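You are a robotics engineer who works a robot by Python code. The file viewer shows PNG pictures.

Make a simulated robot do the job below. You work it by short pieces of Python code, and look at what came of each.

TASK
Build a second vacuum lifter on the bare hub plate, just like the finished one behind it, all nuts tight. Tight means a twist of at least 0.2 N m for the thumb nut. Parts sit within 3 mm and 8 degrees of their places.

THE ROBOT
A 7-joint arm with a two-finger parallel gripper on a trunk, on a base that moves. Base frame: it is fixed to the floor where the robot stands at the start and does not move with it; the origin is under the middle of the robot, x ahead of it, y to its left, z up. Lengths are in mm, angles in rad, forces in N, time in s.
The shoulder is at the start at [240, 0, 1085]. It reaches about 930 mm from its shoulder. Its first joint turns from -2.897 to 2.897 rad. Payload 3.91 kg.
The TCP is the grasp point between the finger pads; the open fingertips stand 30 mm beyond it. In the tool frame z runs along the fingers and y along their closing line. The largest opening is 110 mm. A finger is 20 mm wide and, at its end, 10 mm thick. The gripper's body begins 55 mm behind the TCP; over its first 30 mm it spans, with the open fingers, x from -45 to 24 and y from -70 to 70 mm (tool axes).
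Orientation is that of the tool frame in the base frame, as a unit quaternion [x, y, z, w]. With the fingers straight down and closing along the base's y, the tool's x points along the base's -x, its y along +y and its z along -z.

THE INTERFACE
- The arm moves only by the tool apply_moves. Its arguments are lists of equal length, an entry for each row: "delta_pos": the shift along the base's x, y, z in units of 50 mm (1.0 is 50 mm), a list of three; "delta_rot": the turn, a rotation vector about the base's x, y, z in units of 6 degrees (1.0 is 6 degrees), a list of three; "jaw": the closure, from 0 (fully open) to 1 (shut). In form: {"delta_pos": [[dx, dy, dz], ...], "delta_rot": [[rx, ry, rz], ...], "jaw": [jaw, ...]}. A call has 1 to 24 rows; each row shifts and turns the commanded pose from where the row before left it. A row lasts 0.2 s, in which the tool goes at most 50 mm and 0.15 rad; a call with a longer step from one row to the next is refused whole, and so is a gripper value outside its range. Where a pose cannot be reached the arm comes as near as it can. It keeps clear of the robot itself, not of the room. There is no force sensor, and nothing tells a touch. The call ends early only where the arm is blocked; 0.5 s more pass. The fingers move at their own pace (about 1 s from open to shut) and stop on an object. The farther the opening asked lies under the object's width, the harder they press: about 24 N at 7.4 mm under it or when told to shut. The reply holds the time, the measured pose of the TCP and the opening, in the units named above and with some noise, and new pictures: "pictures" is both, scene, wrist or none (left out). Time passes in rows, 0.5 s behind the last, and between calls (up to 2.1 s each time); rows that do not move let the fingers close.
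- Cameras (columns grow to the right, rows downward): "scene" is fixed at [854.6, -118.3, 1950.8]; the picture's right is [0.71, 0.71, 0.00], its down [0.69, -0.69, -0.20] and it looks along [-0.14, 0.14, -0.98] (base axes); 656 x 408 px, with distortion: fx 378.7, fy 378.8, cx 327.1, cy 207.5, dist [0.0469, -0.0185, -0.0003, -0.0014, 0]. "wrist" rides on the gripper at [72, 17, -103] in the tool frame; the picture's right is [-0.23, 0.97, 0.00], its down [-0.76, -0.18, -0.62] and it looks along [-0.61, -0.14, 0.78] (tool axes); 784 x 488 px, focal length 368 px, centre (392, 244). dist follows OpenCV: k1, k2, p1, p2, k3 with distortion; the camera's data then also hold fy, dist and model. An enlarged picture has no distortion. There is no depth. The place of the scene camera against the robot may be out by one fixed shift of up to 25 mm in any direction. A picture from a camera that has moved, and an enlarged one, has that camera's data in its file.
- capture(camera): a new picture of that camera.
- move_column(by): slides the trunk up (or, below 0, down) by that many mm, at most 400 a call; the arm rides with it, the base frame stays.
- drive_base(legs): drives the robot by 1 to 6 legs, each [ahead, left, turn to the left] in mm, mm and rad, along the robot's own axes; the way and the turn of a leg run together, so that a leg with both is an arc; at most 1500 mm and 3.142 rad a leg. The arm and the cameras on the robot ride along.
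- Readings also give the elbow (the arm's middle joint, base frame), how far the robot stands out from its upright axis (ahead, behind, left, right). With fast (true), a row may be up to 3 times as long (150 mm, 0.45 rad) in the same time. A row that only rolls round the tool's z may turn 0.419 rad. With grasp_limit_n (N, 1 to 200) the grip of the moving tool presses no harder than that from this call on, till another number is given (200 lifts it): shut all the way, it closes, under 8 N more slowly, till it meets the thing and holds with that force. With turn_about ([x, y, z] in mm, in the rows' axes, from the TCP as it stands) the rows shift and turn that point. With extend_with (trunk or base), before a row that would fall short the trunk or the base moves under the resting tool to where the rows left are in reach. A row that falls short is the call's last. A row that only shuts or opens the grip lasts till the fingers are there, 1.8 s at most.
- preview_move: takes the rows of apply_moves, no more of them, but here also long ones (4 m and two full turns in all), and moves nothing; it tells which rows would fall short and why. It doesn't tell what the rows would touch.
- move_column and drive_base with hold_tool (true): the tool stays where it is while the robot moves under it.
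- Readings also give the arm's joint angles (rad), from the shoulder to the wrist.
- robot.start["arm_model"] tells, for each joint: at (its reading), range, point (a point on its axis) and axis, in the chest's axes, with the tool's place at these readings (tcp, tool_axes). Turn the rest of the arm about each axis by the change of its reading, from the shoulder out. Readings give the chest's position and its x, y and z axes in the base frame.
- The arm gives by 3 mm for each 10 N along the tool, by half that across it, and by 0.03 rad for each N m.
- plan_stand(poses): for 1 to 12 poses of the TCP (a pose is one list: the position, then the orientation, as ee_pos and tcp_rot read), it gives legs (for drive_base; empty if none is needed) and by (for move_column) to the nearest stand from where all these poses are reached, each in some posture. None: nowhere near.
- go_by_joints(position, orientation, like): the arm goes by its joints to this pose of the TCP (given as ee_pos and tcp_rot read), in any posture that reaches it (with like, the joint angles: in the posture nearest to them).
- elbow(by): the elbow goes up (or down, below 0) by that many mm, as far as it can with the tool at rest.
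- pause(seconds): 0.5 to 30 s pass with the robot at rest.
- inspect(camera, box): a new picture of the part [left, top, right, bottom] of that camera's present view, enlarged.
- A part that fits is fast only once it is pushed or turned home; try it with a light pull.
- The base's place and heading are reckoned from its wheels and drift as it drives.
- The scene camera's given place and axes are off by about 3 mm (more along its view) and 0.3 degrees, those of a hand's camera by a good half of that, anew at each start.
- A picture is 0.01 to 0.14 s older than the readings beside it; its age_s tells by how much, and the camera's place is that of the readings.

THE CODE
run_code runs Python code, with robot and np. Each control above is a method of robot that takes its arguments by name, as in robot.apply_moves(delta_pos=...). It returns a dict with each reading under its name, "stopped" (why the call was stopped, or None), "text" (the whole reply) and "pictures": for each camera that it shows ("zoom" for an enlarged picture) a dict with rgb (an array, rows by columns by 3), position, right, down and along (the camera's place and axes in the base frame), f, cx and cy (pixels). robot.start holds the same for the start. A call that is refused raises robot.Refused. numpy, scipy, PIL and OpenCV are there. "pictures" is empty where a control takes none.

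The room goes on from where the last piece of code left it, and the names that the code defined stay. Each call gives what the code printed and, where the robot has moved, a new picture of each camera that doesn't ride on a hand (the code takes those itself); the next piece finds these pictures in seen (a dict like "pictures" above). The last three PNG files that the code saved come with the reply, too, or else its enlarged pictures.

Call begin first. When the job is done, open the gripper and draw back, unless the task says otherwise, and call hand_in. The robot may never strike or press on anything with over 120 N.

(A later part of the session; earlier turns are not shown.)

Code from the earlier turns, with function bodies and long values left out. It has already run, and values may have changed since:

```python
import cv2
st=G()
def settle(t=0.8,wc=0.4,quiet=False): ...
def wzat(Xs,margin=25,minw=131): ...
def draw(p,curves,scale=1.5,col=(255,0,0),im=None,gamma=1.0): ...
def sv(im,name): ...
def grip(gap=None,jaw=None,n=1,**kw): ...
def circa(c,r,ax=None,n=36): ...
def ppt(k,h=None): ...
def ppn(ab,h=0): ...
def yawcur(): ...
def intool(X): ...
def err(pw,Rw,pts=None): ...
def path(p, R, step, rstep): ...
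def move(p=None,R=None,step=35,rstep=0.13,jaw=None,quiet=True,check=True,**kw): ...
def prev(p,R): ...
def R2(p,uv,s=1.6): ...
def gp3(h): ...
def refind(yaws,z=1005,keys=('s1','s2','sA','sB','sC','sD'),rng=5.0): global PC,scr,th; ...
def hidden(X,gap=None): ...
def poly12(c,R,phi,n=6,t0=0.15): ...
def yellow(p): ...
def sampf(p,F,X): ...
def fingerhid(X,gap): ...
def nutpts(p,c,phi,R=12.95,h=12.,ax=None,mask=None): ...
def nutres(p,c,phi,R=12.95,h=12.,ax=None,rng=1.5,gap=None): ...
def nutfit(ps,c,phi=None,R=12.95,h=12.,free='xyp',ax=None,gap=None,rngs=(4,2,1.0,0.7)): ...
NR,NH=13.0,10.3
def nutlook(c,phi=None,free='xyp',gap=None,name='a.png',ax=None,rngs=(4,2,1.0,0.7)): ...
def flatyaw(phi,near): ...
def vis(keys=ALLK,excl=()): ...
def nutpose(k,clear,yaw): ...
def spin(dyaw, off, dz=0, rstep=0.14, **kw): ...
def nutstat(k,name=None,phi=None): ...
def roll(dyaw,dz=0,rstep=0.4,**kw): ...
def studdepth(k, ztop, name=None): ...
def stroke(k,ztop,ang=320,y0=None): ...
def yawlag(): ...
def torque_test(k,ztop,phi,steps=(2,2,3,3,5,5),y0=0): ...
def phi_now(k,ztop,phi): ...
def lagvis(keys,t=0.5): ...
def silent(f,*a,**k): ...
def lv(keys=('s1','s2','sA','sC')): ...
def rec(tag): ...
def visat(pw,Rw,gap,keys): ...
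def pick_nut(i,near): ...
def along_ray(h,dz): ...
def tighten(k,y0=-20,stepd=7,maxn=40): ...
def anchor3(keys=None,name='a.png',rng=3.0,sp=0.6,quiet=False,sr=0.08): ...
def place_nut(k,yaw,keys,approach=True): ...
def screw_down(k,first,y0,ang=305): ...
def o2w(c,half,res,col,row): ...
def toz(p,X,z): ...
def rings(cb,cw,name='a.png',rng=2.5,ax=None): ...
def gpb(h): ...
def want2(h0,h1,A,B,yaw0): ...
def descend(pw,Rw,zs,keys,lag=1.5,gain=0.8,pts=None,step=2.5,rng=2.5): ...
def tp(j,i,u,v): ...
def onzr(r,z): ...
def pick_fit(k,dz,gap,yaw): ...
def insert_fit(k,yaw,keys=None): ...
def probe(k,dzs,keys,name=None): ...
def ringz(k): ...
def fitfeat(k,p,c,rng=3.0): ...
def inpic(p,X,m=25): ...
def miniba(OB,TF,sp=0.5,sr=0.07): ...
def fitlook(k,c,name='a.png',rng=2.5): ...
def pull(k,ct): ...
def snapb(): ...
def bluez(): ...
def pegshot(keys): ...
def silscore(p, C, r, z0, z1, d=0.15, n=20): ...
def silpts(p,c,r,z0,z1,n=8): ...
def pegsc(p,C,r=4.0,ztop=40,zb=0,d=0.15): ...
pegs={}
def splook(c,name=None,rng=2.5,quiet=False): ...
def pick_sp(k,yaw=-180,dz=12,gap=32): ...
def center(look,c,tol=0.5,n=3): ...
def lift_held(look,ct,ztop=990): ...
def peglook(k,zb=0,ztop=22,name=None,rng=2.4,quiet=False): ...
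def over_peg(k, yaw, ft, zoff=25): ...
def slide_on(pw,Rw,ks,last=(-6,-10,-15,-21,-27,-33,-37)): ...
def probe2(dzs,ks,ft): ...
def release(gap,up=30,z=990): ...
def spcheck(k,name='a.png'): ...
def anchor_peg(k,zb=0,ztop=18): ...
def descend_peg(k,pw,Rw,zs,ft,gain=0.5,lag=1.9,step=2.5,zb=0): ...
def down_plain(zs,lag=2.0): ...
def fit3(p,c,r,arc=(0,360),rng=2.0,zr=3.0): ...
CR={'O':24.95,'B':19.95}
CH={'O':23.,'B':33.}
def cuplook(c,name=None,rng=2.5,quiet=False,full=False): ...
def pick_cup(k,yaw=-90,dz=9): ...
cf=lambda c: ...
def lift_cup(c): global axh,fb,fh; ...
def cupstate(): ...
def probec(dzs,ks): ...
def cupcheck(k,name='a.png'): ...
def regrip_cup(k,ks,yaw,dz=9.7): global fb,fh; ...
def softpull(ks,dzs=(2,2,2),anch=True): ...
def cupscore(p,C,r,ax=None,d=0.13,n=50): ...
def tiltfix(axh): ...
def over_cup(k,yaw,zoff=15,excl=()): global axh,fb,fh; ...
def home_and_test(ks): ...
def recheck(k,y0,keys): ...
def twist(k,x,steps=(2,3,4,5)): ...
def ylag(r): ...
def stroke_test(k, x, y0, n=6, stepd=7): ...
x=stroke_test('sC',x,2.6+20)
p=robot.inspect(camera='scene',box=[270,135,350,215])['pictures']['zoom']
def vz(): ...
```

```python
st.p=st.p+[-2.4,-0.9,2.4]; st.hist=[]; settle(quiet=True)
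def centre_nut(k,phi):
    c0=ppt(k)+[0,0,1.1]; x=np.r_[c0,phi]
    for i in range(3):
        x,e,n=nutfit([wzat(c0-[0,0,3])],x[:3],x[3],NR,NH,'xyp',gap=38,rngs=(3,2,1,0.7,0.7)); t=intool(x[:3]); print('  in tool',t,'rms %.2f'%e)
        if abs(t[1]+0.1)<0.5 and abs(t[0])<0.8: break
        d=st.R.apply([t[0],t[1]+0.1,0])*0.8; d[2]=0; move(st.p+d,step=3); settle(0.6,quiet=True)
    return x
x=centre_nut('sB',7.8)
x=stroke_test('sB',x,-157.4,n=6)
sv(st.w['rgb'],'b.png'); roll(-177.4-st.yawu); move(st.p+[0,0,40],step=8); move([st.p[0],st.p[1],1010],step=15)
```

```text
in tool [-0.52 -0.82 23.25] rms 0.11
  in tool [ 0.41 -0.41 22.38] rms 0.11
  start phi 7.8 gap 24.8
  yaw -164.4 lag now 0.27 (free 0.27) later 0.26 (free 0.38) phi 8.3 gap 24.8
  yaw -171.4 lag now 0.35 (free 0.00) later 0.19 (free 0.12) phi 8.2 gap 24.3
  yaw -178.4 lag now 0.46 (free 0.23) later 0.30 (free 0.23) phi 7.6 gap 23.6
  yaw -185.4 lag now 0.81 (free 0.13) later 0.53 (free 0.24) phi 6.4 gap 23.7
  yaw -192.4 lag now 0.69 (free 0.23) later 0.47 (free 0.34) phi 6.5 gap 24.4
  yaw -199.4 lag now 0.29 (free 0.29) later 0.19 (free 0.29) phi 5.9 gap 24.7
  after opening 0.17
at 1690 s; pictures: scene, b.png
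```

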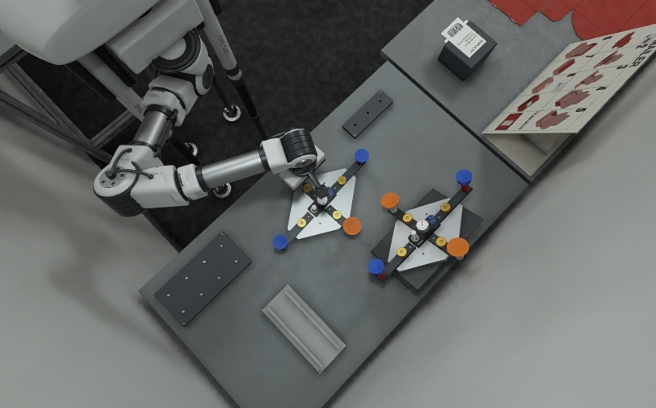

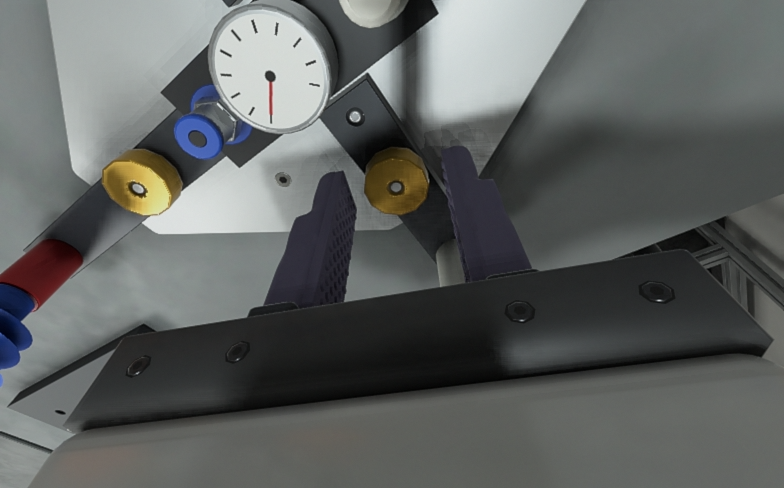

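```python
def pump(k,x,y0,n=5):
    L=[];F=[]
    for i in range(n):
        yw=flatyaw(x[3],y0+7)
        roll(yw+7-st.yawu); f=ylag(roll(-7)); F.append(f)
        silent(grip,jaw=1.0); l=[ylag(roll(-5)) for j in range(3)]
        silent(grip,38); settle(0.5,quiet=True)
        x,e,_=nutfit([wzat(x[:3])],x[:3],x[3],NR,NH,'xyp',gap=38,rngs=(2,1.5,1,0.7)); L.append(l)
        print('  stroke %d free %.2f lags'%(i,f),np.round(l,2),'phi %.1f'%x[3])
    m=np.mean(L,0)-np.mean(F); print('  mean twist per step, Nm',np.round(np.radians(m)/0.03,2))
    return x
def leave(y0):
    roll(y0-st.yawu); move(st.p+[0,0,40],step=8); move([st.p[0],st.p[1],1010],step=15)
x=recheck('sA',-87.4,None); print('start phi %.1f'%x[3])
x=pump('sA',x,-87.4); leave(-87.4)
```

```text
sA phi 15.3 yaw -89.7
  in tool [-0.28 -0.32 61.77] rms 0.11
  in tool [ 0.15  0.02 22.15] rms 0.11
start phi 15.3
  stroke 0 free -0.12 lags [-0.06  0.96  0.59] phi 13.9
  stroke 1 free 0.31 lags [-0.04  0.73  0.85] phi 12.8
  stroke 2 free 0.13 lags [0.11 0.96 0.89] phi 11.4
  stroke 3 free 0.35 lags [0.15 0.76 0.77] phi 10.3
  stroke 4 free 0.08 lags [0.21 0.89 0.74] phi 9.5
  mean twist per step, Nm [-0.05  0.41  0.36]
at 1728 s; pictures: scene, c.png
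```

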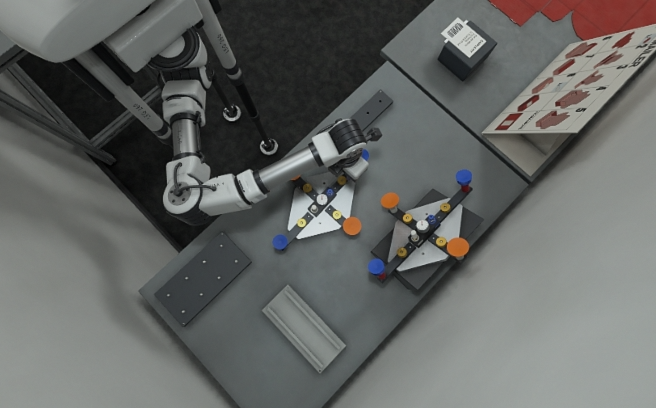

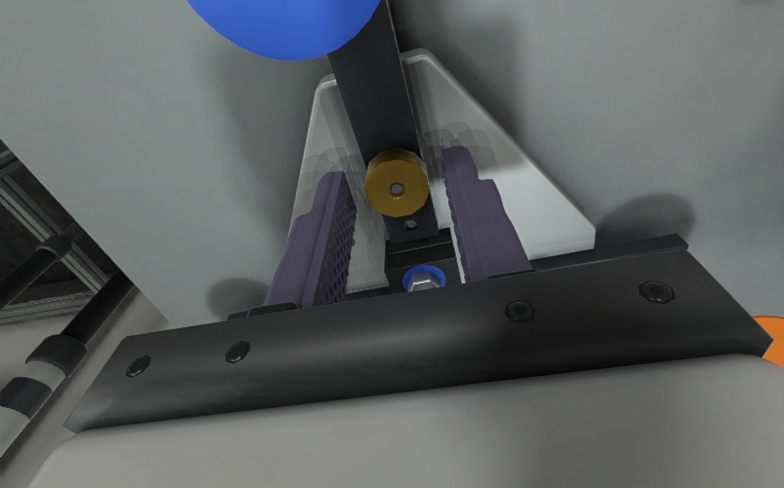

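```python
x=recheck('sD',-87.4,None); print('start phi %.1f'%x[3])
x=pump('sD',x,-87.4); leave(-87.4)
```

```text
sD phi 24.7 yaw -80.3
  in tool [ 0.58 -0.02 61.74] rms 0.11
  in tool [-0.03 -0.18 21.95] rms 0.09
start phi 26.4
  stroke 0 free 0.25 lags [0.54 0.42 0.64] phi 25.9
  stroke 1 free 0.30 lags [0.27 0.48 0.7 ] phi 25.1
  stroke 2 free -0.01 lags [0.84 0.25 0.63] phi 24.3
  stroke 3 free -0.03 lags [0.66 0.32 0.53] phi 23.7
  stroke 4 free 0.25 lags [0.46 0.36 0.58] phi 22.9
  mean twist per step, Nm [0.23 0.12 0.27]
at 1764 s; pictures: scene, c.png
```

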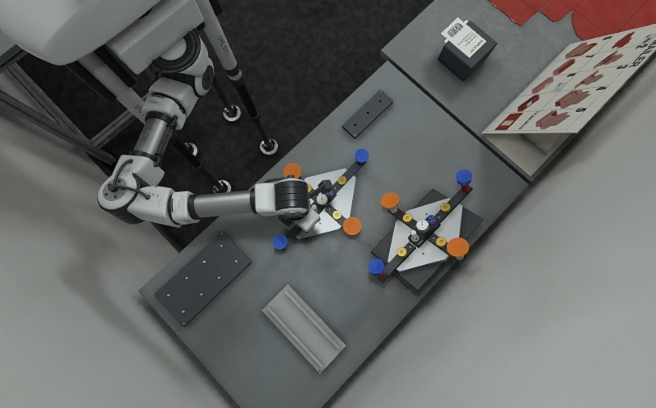

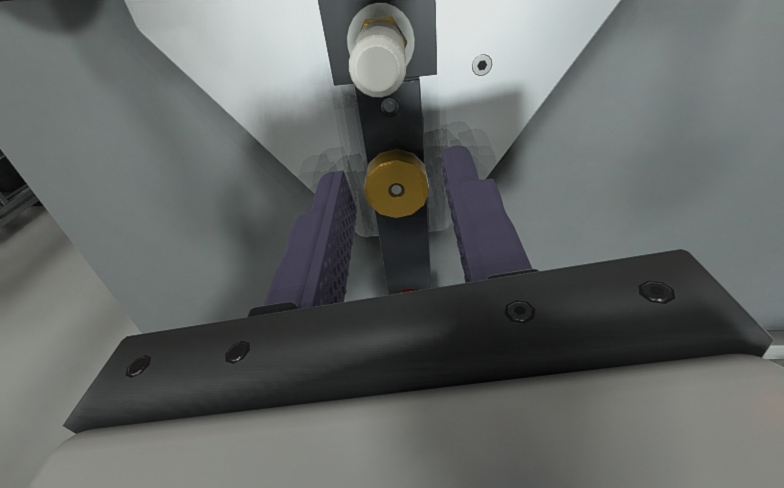

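```python
def pump2(k,x,y0,n=6,sd=4,m=5,lead=3):
    L=[];F=[]
    for i in range(n):
        yw=flatyaw(x[3],y0+7)+lead-(i%3)
        if i<3:
            roll(yw+4-st.yawu); roll(-4); F.append([ylag(roll(-sd)) for j in range(m)])
        roll(yw+4-st.yawu); roll(-4)
        silent(grip,jaw=1.0); rs=[roll(-sd) for j in range(0)]
        l=[];g=[]
        for j in range(m): r=roll(-sd); l.append(ylag(r)); g.append(r['finger_gap'])
        silent(grip,38); settle(0.5,quiet=True)
        x,e,_=nutfit([wzat(x[:3])],x[:3],x[3],NR,NH,'xyp',gap=38,rngs=(2,1.5,1,0.7)); L.append(l)
        print('  stroke %d lags'%i,np.round(l,2),'gaps',g,'phi %.1f'%x[3],'tool',intool(x[:3]))
    print('  free',np.round(F,2).tolist()); mm=np.mean(L,0)-np.mean(F); print('  mean twist per step, Nm',np.round(np.radians(mm)/0.03,2))
    return x
x=recheck('sD',-87.4,None); print('start phi %.1f'%x[3])
x=pump2('sD',x,-87.4)
```

```text
sD phi 21.8 yaw -83.2
  in tool [-0.41  0.12 62.68] rms 0.11
  in tool [-0.13  0.08 21.8 ] rms 0.11
start phi 22.6
  stroke 0 lags [0.85 0.72 0.42 0.61 0.47] gaps [24.0, 24.4, 24.6, 24.7, 25.2] phi 21.6 tool [ 0.4  -0.02 21.86]
  stroke 1 lags [0.65 0.68 0.47 0.74 0.51] gaps [24.1, 24.6, 24.9, 25.1, 25.1] phi 20.3 tool [ 0.04 -0.1  21.68]
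  stroke 2 lags [0.6  0.71 0.57 0.44 0.28] gaps [24.4, 24.7, 24.6, 25.1, 25.1] phi 19.1 tool [-0.34 -0.06 21.78]
  stroke 3 lags [0.56 0.75 0.78 0.31 0.48] gaps [24.1, 24.6, 25.0, 25.1, 25.0] phi 18.2 tool [-0.19 -0.08 20.99]
  stroke 4 lags [0.79 0.25 0.52 0.7  0.46] gaps [24.1, 24.7, 24.8, 25.0, 25.0] phi 17.2 tool [-0.01 -0.07 21.59]
  stroke 5 lags [1.   0.46 0.4  0.75 0.42] gaps [24.2, 24.7, 24.7, 25.0, 24.9] phi 15.9 tool [-0.25  0.77 21.99]
  free [[0.2, -0.18, 0.1, 0.29, 0.06], [0.33, 0.36, -0.02, 0.17, 0.35], [0.27, 0.06, 0.09, 0.19, 0.19]]
  mean twist per step, Nm [0.34 0.25 0.21 0.25 0.16]
at 1824 s; pictures: scene, c.png
```

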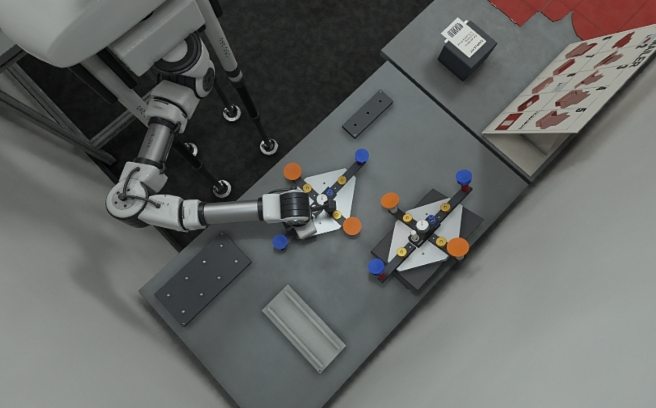

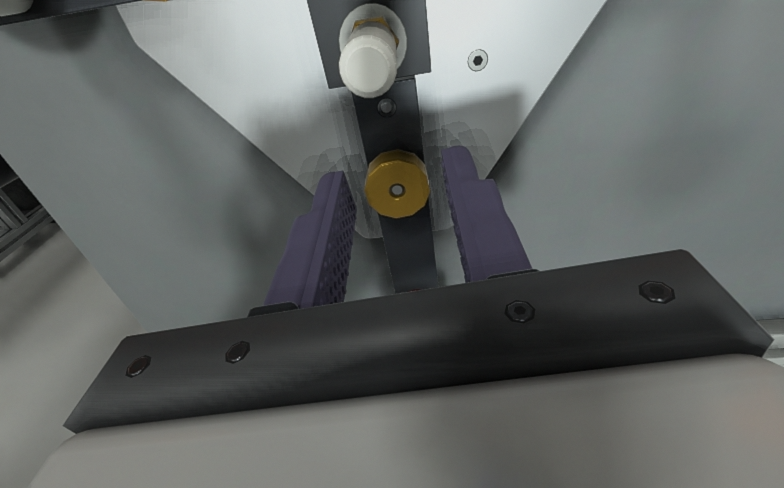

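```python
leave(-87.4); grip(105)
move(ppn([0,0],150),-87.4,step=20); settle(); k_=vis(); print(k_); anchor3([k for k in k_ if k[1] in 'ABCD'],name=None,rng=3); sv(st.w['rgb'],'a.png')
def seen_ok(X,r=0):
    return all(not hidden(q) for q in circa(X,max(r,1),n=8))
def final_look():
    for k in ('blue','white','gauge'):
        c0={'blue':ppn([0,33],44.0),'white':ppn([0,-33],55.8),'gauge':ppn([0,0],47.6)}[k]
        if seen_ok(c0,8): c=silent(fitlook,k,c0,None); print('  ',k,'off',(c-c0)[:2])
    for k,t in (('A','B'),('D','B'),('B','O'),('C','O')):
        st.cup=t; c0=pegs[k]+[0,0,30+CH[t]]
        if seen_ok(c0,CR[t]): silent(cuplook,c0,None,2.5,True,True); print('   cup',k,'off',st.cupc-c0,'tilt',np.degrees(st.cupax.as_rotvec())[:2])
final_look()
move(ppn([-15,0],165),2.6,step=20); settle(); k_=vis(); print(k_); anchor3([k for k in k_ if k[1] in 'ABCD'],name=None,rng=3); final_look(); sv(st.w['rgb'],'b.png')
p=wzat(np.array([ppn([-16,-50],0),ppn([-16,50],0),ppn([0,0],48)]),margin=15); sv(draw(p,[],1.4,gamma=0.6),'c.png')
```

```text
gap 104.8 t 1828.1
settled cmd [ 684.17   35.5  1023.81] yaw -87.40 read-cmd [-0.31 -0.34 -0.34] [0.2  0.18 0.05] gap 104.8 q [0.927, 1.82, -1.347, 1.911, -1.255, 1.689, -0.586]
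['s1', 's2', 'sB', 'sC', 'sD']
   sB off [-0.17  0.04  0.  ] score 1.45
   sC off [-0.25 -0.    0.  ] score 1.45
   sD off [-0.24  0.04  0.  ] score 1.55
  anchored [ 0.21  0.    0.13  0.01 -0.    0.02] res {'sB': 0.01, 'sC': 0.01, 'sD': 0.01}  true-cmd [ 0.03 -0.2  -0.07] [0.13 0.11 0.04]
   blue off [-0.05  0.29]
   white off [0.08 0.19]
   gauge off [-0.04  0.1 ]
   cup C off [-0.04  0.1   0.8 ] tilt [ 0.92 -0.52]
settled cmd [ 669.19   34.82 1038.81] yaw 2.60 read-cmd [ 0.62 -0.34  0.52] [ 0.09  0.17 -0.04] gap 104.8 q [0.942, 1.812, -1.286, 1.943, -1.236, 1.74, -2.122]
['s1', 's2', 'sA', 'sB', 'sC', 'sD']
   sA off [ 0.39 -0.22  0.  ] score 1.76
   sB off [ 0.38 -0.13  0.  ] score 1.40
   sC off [ 0.33 -0.13  0.  ] score 1.57
   sD off [ 0.42 -0.06  0.  ] score 1.67
  anchored [-0.4   0.11  0.2   0.01  0.02 -0.  ] res {'sA': 0.03, 'sB': 0.05, 'sC': 0.01, 'sD': 0.04}  true-cmd [-0.03 -0.09  0.52] [ 0.06  0.12 -0.03]
   blue off [0.16 0.37]
   white off [-0.06  0.4 ]
   gauge off [0.4  0.29]
   cup A off [ 0.25  0.46 -0.  ] tilt [0.19 0.03]
   cup D off [-0.09 -0.53 -0.08] tilt [-0.09 -0.  ]
at 1834 s; pictures: scene, a.png, b.png, c.png
```

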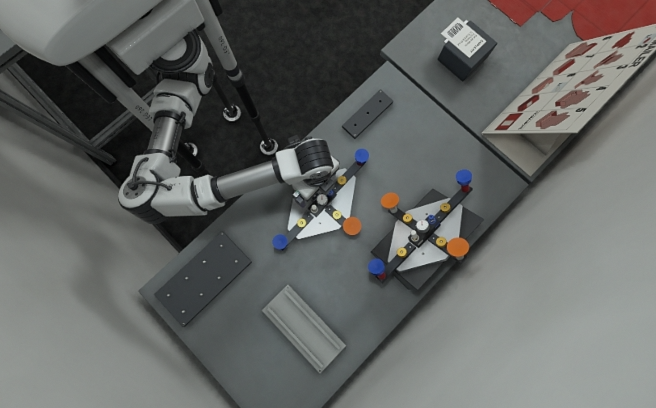

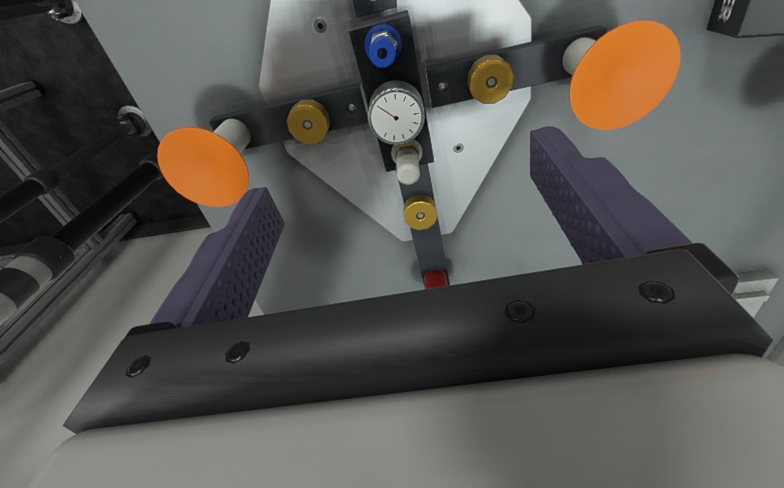

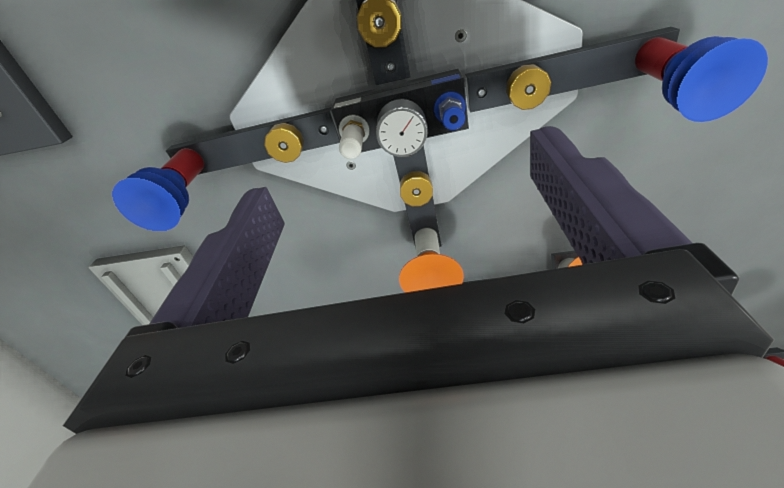

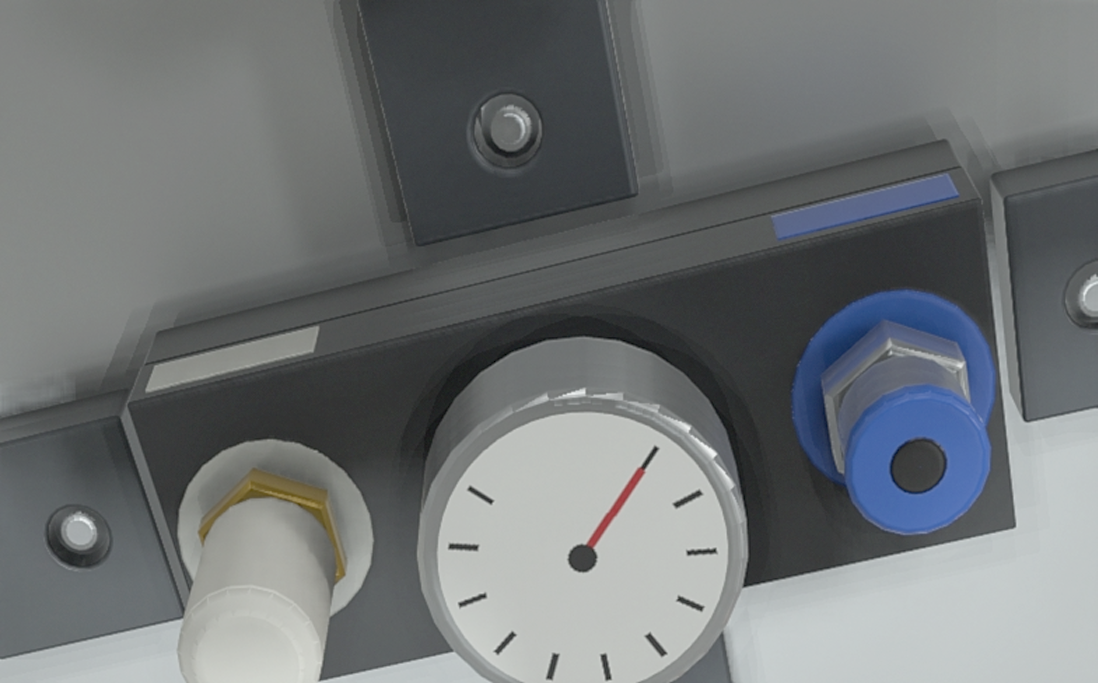

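```python
st.cup='O'
move(pegs['C']+[0,0,125],-35,step=20); settle(); anchor3(['s2','sC','sD'],name=None,rng=3); cupcheck('C',None)
move(ppn([0,0],140),-87.4,step=20); move(pegs['B']+[0,0,125],-87.4,step=20); settle(); anchor3(['sB','sC','sD'],name=None,rng=3); cupcheck('B',None)
move([st.p[0],st.p[1],1070],-87.4,step=20); grip(110)
move([540,-230,1120],-87.4,step=30); settle()
p=robot.inspect(camera='scene',box=[265,135,495,295])['pictures']['zoom']; sv(cv2.resize(p['rgb'],None,fx=1.6,fy=1.6,interpolation=cv2.INTER_CUBIC),'a.png')
s0=robot.start['pictures']['scene']['rgb']; s1=robot.capture(camera='scene')['pictures']['scene']['rgb']; sv(np.hstack([s0,s1]),'b.png')
```

```text
settled cmd [ 797.35   40.01 1008.81] yaw -35.00 read-cmd [ 0.15 -0.6  -0.68] [0.02 0.49 0.28] gap 104.8 q [0.7, 1.806, -1.494, 1.487, -1.335, 1.67, -1.728]
   s2 off [-0.29  0.21  0.  ] score 1.49
   sC off [-0.31  0.15  0.  ] score 2.33
   sD off [-0.28  0.44  0.  ] score 1.61
  anchored [ 0.36 -0.01  0.36  0.    0.03  0.05] res {'s2': 0.03, 'sC': 0.01, 'sD': 0.06}  true-cmd [ 0.45 -0.37 -0.05] [0.01 0.32 0.22]
   cup [797.43  39.84 936.81] score 1.52 tool [ 0.07  0.17 71.95]  | free fit tool [ 0.1   0.16 71.85] axis in tool [-0.32  0.46] score 1.53
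  cup C top centre - nominal [ 0.06 -0.15  0.11] tilt [ 0.21 -0.2   0.  ]
settled cmd [ 571.39   30.8  1008.81] yaw -87.40 read-cmd [-0.4  -1.64  1.25] [0.12 0.05 0.21] gap 104.8 q [1.148, 1.869, -1.293, 2.302, -1.166, 1.567, -0.424]
   sB off [0.47 0.85 0.  ] score 1.79
   sC off [0.12 0.82 0.  ] score 1.78
   sD hidden
  anchored [-0.59 -0.62  0.58 -0.02 -0.01  0.  ] res {'sB': 0.02, 'sC': 0.01}  true-cmd [-0.83 -1.6   1.33] [0.05 0.02 0.13]
   cup [571.24  31.06 936.81] score 1.50 tool [ 1.76  0.8  73.33]  | free fit tool [ 1.69  0.79 73.55] axis in tool [-0.17 -0.16] score 1.50
  cup B top centre - nominal [-0.15  0.19 -0.22] tilt [-0.12  0.17  0.  ]
gap 110.0 t 1843.2
settled cmd [ 540. -230. 1120.] yaw -87.40 read-cmd [-2.36 -2.9   1.71] [ 0.11 -0.02  0.09] gap 110.0 q [1.744, 1.887, -1.096, 1.986, -1.07, 1.847, -1.227]
at 1846 s; pictures: scene, a.png, b.png
```

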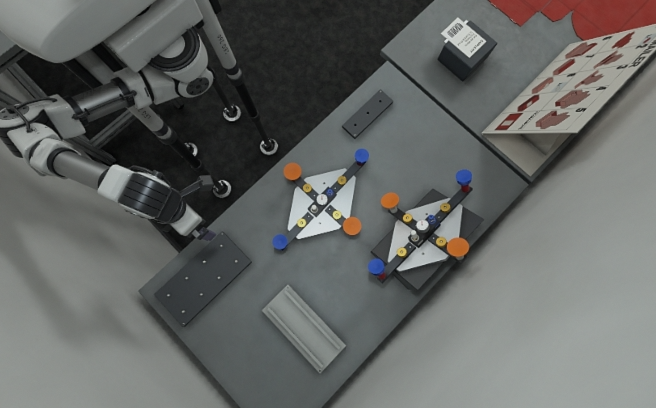

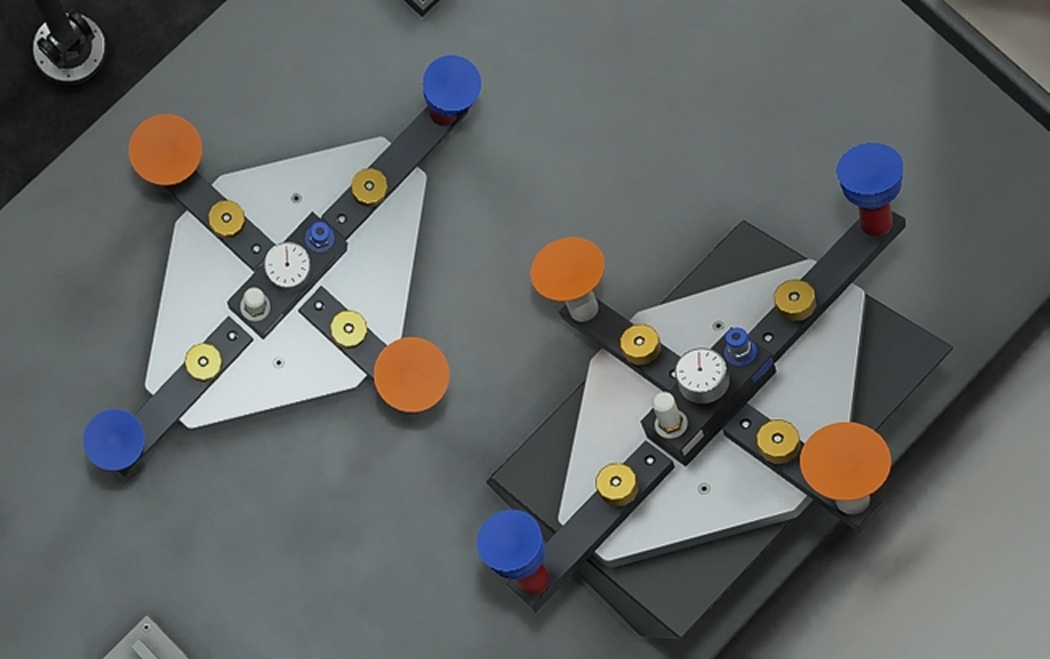

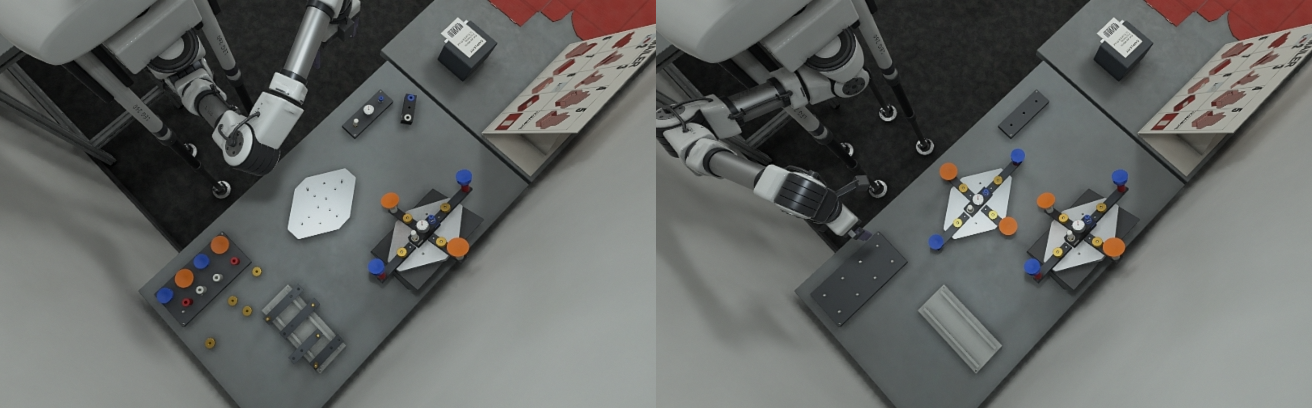

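Request:
hand_in()

```text
Handed in.
```

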